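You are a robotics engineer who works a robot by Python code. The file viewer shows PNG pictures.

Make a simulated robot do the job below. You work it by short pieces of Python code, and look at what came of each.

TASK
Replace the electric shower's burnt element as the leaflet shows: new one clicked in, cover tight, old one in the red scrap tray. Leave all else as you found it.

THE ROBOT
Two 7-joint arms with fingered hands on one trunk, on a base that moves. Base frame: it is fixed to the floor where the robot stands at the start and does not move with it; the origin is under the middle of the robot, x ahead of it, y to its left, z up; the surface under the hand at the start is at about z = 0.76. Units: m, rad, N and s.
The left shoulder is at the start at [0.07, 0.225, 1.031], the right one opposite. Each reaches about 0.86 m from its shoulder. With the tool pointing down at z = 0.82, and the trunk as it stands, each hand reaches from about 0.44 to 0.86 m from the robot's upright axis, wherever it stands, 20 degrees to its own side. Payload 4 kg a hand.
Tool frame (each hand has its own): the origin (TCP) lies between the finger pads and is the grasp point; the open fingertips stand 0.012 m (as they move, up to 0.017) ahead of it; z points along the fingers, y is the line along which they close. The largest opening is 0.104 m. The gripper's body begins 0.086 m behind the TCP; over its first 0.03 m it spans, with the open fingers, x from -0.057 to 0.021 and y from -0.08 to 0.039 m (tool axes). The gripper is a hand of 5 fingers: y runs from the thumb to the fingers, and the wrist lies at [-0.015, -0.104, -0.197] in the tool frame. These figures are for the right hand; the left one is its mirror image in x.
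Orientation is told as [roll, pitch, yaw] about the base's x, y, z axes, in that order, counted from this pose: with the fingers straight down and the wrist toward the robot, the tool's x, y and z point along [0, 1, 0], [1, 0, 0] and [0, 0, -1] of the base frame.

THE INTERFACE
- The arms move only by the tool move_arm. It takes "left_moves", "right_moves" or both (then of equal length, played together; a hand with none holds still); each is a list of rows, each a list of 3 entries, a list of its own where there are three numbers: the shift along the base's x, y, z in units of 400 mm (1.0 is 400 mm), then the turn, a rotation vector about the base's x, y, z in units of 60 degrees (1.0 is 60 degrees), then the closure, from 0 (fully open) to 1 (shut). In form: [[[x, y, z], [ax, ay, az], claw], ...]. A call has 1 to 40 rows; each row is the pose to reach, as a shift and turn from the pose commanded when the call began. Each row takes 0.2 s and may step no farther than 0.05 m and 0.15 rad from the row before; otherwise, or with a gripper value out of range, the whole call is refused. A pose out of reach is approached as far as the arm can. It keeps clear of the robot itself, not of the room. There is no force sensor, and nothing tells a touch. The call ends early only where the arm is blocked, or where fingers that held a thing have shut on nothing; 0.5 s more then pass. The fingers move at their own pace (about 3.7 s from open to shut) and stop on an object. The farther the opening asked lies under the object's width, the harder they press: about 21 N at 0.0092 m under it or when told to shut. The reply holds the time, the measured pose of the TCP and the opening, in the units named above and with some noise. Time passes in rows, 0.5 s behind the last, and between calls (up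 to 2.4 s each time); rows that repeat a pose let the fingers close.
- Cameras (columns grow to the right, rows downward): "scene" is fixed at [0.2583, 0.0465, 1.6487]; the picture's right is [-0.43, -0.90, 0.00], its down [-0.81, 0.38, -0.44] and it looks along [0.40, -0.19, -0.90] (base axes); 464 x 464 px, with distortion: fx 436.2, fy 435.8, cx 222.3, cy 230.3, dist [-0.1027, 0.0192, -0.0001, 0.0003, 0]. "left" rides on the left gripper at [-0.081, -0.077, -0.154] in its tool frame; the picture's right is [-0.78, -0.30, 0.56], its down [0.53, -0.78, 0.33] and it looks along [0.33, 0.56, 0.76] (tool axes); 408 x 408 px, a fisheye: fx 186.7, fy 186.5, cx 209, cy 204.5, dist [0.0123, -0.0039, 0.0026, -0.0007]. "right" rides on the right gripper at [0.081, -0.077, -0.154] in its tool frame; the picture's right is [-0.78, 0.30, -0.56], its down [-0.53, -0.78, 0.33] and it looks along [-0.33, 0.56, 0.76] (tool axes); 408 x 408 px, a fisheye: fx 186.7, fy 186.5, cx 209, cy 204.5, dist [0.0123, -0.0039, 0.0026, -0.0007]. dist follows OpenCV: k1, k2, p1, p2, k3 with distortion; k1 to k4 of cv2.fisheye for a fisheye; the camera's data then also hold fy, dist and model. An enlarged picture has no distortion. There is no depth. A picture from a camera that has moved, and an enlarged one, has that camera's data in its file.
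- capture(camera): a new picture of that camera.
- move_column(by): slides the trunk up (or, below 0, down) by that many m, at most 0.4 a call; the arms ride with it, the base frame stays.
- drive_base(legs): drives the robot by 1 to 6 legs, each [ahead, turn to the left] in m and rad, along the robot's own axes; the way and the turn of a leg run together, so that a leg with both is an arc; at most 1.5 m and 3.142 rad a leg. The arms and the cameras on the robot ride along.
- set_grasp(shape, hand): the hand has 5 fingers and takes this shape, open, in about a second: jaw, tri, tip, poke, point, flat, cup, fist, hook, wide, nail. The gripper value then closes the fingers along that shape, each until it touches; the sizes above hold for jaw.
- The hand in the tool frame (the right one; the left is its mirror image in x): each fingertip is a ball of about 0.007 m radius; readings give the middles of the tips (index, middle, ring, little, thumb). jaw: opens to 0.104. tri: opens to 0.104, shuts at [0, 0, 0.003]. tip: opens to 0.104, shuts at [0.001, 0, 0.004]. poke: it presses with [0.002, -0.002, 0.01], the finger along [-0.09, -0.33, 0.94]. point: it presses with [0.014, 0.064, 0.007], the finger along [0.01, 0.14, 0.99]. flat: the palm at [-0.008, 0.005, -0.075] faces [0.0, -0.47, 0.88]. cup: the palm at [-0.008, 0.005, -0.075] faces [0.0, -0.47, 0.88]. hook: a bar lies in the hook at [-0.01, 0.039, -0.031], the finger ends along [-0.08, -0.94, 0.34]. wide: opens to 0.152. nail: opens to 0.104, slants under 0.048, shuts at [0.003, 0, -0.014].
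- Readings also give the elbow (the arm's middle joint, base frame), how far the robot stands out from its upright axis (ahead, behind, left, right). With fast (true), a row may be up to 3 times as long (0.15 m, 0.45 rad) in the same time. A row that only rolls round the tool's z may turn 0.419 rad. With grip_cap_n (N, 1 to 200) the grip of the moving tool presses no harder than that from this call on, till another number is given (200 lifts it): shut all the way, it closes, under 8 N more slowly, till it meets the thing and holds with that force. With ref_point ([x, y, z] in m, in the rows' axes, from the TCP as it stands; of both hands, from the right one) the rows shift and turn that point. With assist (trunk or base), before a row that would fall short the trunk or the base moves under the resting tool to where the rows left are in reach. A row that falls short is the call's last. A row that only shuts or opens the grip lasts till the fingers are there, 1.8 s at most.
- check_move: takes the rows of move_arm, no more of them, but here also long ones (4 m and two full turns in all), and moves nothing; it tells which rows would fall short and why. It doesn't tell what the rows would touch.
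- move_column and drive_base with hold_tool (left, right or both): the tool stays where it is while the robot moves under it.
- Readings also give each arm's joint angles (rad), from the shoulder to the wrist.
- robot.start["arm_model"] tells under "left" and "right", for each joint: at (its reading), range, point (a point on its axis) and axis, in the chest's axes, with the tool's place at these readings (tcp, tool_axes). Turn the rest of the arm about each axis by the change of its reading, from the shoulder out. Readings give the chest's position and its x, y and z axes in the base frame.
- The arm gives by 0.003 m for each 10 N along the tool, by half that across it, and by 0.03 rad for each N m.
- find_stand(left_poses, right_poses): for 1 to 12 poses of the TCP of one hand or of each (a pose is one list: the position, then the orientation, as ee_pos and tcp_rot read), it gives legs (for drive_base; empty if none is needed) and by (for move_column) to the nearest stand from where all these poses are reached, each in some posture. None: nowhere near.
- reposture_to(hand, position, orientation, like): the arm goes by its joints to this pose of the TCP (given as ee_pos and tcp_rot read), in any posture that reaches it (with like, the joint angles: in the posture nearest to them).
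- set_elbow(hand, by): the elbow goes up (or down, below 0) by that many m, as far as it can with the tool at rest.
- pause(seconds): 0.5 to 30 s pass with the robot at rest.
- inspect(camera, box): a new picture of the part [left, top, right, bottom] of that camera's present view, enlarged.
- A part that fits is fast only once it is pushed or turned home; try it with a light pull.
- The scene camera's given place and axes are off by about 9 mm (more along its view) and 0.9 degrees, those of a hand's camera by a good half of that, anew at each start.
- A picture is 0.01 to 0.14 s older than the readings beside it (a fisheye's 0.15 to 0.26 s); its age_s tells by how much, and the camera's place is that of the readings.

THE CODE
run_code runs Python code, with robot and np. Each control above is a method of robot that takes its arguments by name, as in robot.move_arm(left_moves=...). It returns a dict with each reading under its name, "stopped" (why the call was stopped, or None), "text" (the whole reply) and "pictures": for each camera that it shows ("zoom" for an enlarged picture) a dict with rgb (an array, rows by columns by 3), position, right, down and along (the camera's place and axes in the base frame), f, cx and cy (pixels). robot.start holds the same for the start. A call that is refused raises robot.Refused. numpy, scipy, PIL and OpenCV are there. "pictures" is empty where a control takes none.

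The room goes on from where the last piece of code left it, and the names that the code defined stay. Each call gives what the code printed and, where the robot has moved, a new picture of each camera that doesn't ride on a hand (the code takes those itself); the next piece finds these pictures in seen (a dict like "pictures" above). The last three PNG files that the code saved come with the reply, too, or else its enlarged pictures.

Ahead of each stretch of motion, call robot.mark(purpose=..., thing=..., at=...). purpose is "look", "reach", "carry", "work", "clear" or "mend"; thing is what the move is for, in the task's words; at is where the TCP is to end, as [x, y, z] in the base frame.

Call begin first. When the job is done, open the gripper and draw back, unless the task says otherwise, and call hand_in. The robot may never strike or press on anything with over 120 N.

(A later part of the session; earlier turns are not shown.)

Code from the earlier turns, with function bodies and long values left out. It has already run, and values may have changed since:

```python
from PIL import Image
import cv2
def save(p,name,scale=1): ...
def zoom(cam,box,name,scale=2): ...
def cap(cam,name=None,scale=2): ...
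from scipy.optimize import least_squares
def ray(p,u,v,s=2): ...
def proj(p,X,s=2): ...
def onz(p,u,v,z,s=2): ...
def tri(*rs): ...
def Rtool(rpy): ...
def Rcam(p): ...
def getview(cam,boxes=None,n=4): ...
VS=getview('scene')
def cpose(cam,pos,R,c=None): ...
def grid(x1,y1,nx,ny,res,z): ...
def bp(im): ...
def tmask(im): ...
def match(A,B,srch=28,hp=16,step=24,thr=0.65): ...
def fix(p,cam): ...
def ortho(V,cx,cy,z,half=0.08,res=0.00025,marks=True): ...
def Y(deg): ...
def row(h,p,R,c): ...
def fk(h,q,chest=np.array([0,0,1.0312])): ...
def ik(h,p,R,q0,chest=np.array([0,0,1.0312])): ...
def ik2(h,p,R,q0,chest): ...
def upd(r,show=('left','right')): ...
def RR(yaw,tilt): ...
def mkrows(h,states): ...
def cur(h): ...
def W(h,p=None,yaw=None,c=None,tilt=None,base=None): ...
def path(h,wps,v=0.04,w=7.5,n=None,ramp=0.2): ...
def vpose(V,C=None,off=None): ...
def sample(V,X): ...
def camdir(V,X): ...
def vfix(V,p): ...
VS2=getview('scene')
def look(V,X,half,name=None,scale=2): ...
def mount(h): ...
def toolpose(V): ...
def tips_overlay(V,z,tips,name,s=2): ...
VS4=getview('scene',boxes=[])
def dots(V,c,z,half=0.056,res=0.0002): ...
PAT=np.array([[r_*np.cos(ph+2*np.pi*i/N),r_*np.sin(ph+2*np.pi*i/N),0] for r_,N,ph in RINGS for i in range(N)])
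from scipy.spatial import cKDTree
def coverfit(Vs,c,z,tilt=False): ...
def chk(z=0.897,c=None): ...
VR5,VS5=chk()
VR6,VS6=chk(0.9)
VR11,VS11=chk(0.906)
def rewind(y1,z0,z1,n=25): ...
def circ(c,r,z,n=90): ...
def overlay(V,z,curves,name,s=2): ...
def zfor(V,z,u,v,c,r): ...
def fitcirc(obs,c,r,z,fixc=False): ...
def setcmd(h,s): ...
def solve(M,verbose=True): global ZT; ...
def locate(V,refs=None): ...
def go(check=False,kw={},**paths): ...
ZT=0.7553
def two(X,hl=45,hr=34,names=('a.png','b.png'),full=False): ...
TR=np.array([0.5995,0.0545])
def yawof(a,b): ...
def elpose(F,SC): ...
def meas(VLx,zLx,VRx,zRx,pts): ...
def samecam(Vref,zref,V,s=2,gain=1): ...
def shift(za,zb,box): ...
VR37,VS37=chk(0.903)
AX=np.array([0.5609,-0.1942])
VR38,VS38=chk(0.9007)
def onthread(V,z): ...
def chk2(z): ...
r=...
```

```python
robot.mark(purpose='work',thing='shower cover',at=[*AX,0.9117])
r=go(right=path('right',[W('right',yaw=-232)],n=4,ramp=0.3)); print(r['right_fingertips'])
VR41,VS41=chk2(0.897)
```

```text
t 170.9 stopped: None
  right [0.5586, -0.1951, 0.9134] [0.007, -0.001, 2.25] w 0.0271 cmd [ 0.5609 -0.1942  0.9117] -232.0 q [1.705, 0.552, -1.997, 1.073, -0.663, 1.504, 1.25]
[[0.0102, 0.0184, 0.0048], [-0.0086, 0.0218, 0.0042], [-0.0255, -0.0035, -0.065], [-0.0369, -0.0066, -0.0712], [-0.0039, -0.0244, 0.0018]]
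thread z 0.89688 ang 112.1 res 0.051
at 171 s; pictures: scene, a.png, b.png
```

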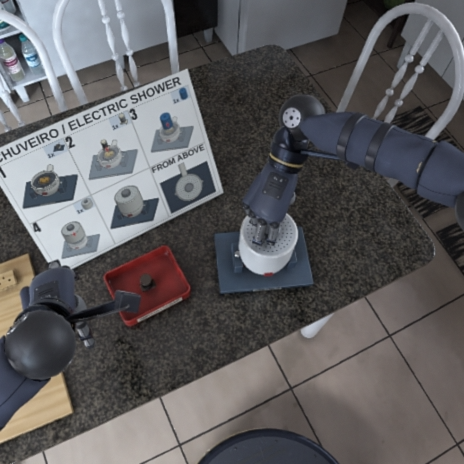

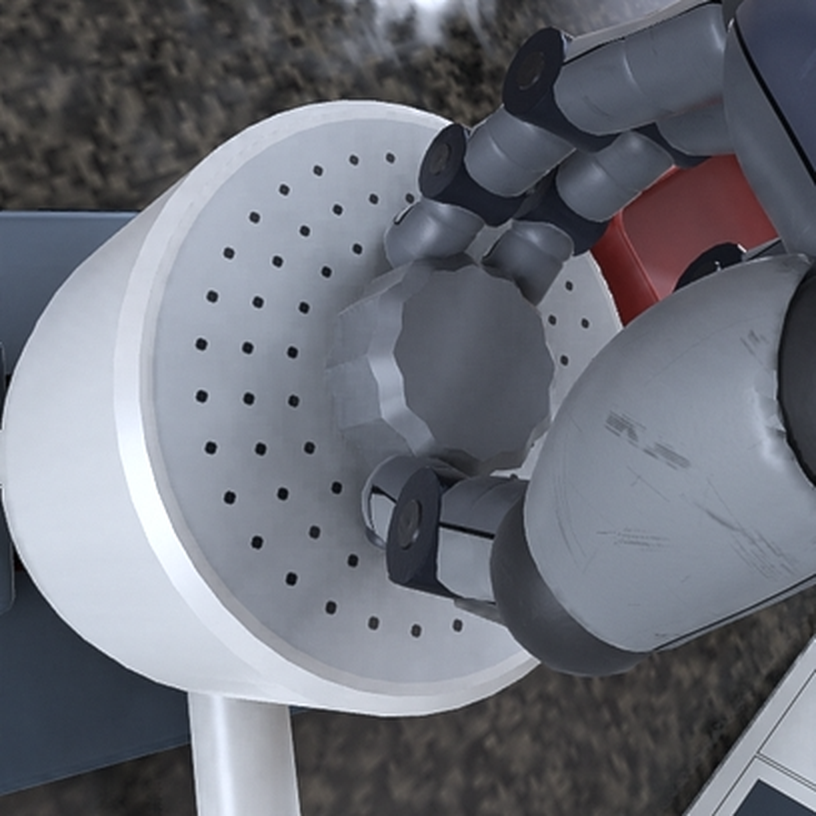

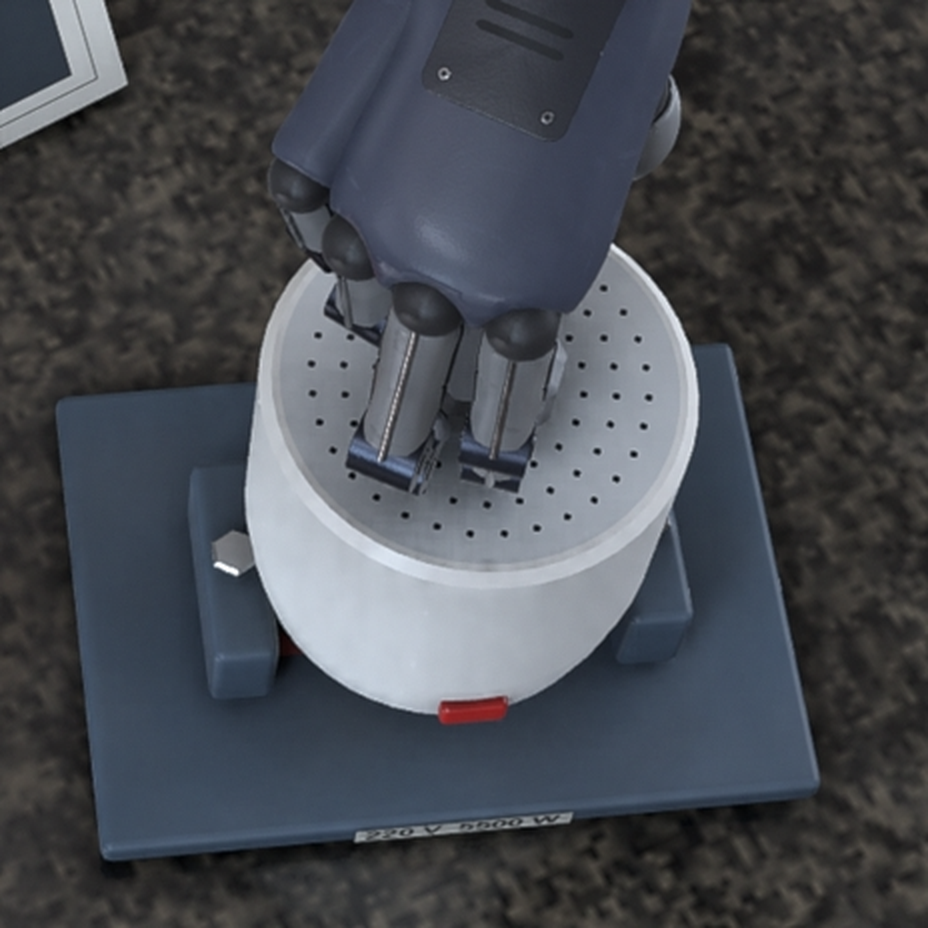

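```python
robot.mark(purpose='clear',thing='shower cover',at=[0.52,-0.36,1.03])
r=go(right=np.array([W('right',c=0.4)]))
r=go(right=path('right',[W('right',[0.56,-0.2,0.96],c=0.25),W('right',[0.52,-0.36,1.03],c=0)],v=0.035,ramp=0.35))
VSF=getview('scene'); look(VSF,[*AX,0.85],60,'a.png'); onthread(VSF,0.897)
look(VSF,[*TR,0.78],50,'b.png')
G=grid(1.0,0.5,650,1100,0.001,ZT); A=sample(VS2,G); B=sample(VSF,G)
B[cv2.Canny(cv2.GaussianBlur(A,(0,0),1.5),60,120)>0]=(0,255,0); Image.fromarray(B).save('c.png')
print(r['left_ee_pos'],r['left_width'],r['right_width'])
```

```text
t 172.4 stopped: None
  right [0.5598, -0.1939, 0.9129] [0.004, 0.0, 2.233] w 0.067 cmd [ 0.5609 -0.1942  0.9117] -232.0 q [1.707, 0.557, -1.997, 1.079, -0.661, 1.491, 1.262]
t 174.8 stopped: None
  right [0.5201, -0.3614, 1.0309] [0.002, 0.0, 2.235] w 0.0985 cmd [ 0.52 -0.36  1.03] -232.0 q [1.922, 0.867, -1.965, 1.075, -0.733, 1.866, 1.161]
thread z 0.89693 ang 112.1 res 0.046
[0.5307, 0.1692, 0.9802] 0.1026 0.0985
at 175 s; pictures: scene, a.png, b.png, c.png
```

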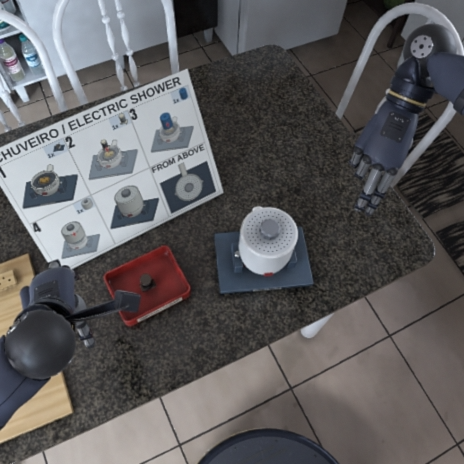

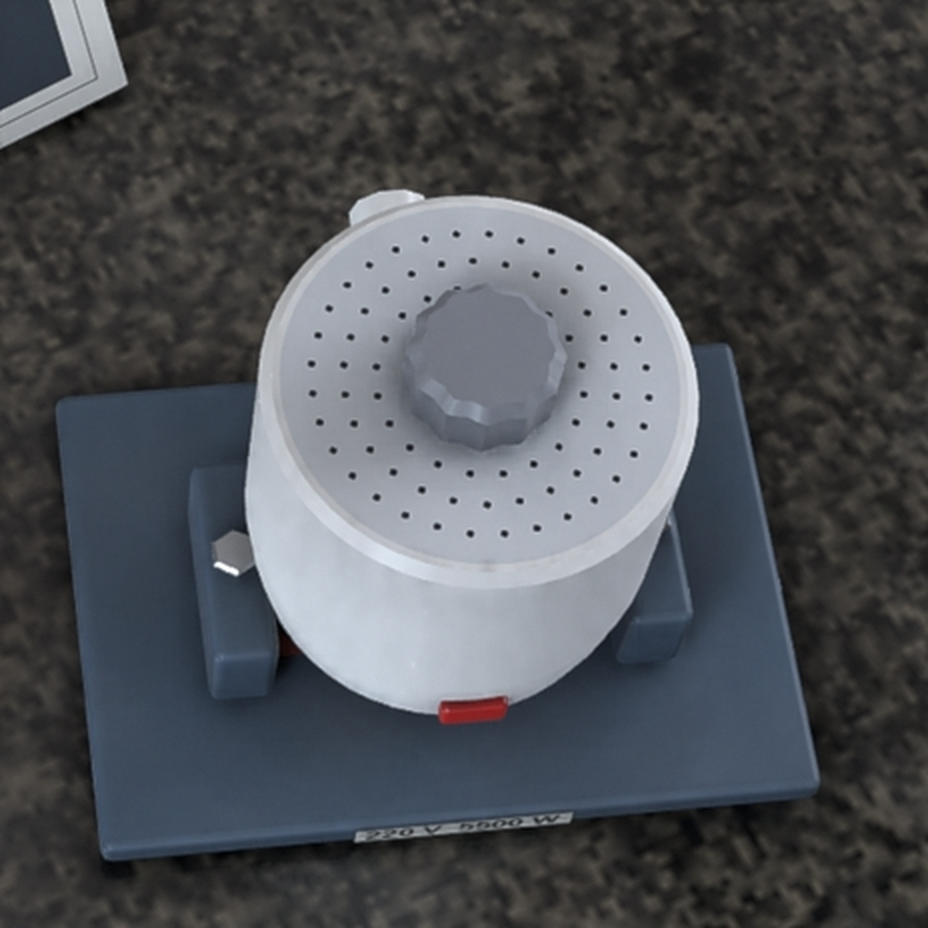

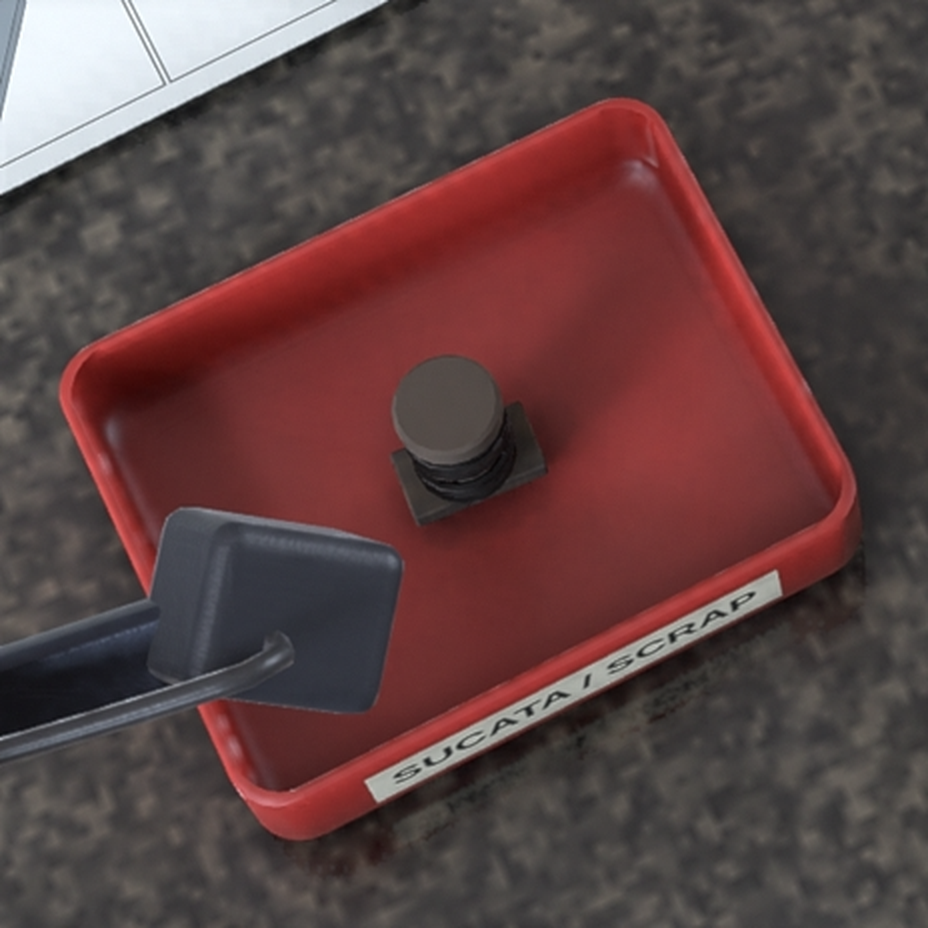

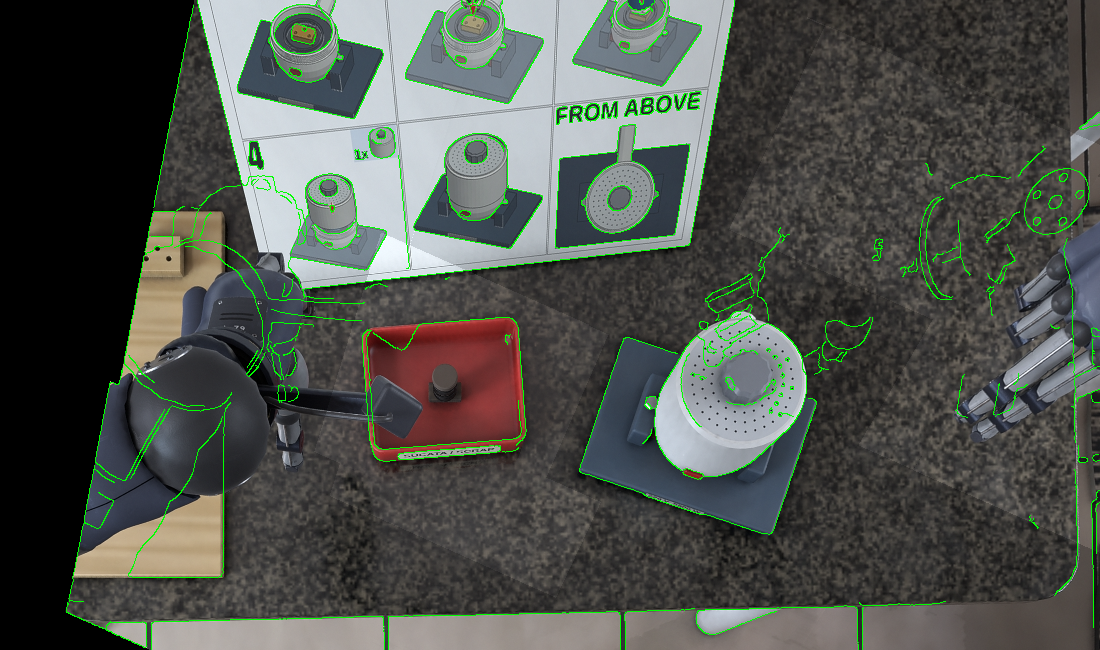

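Request:
hand_in()

```text
Handed in.
```

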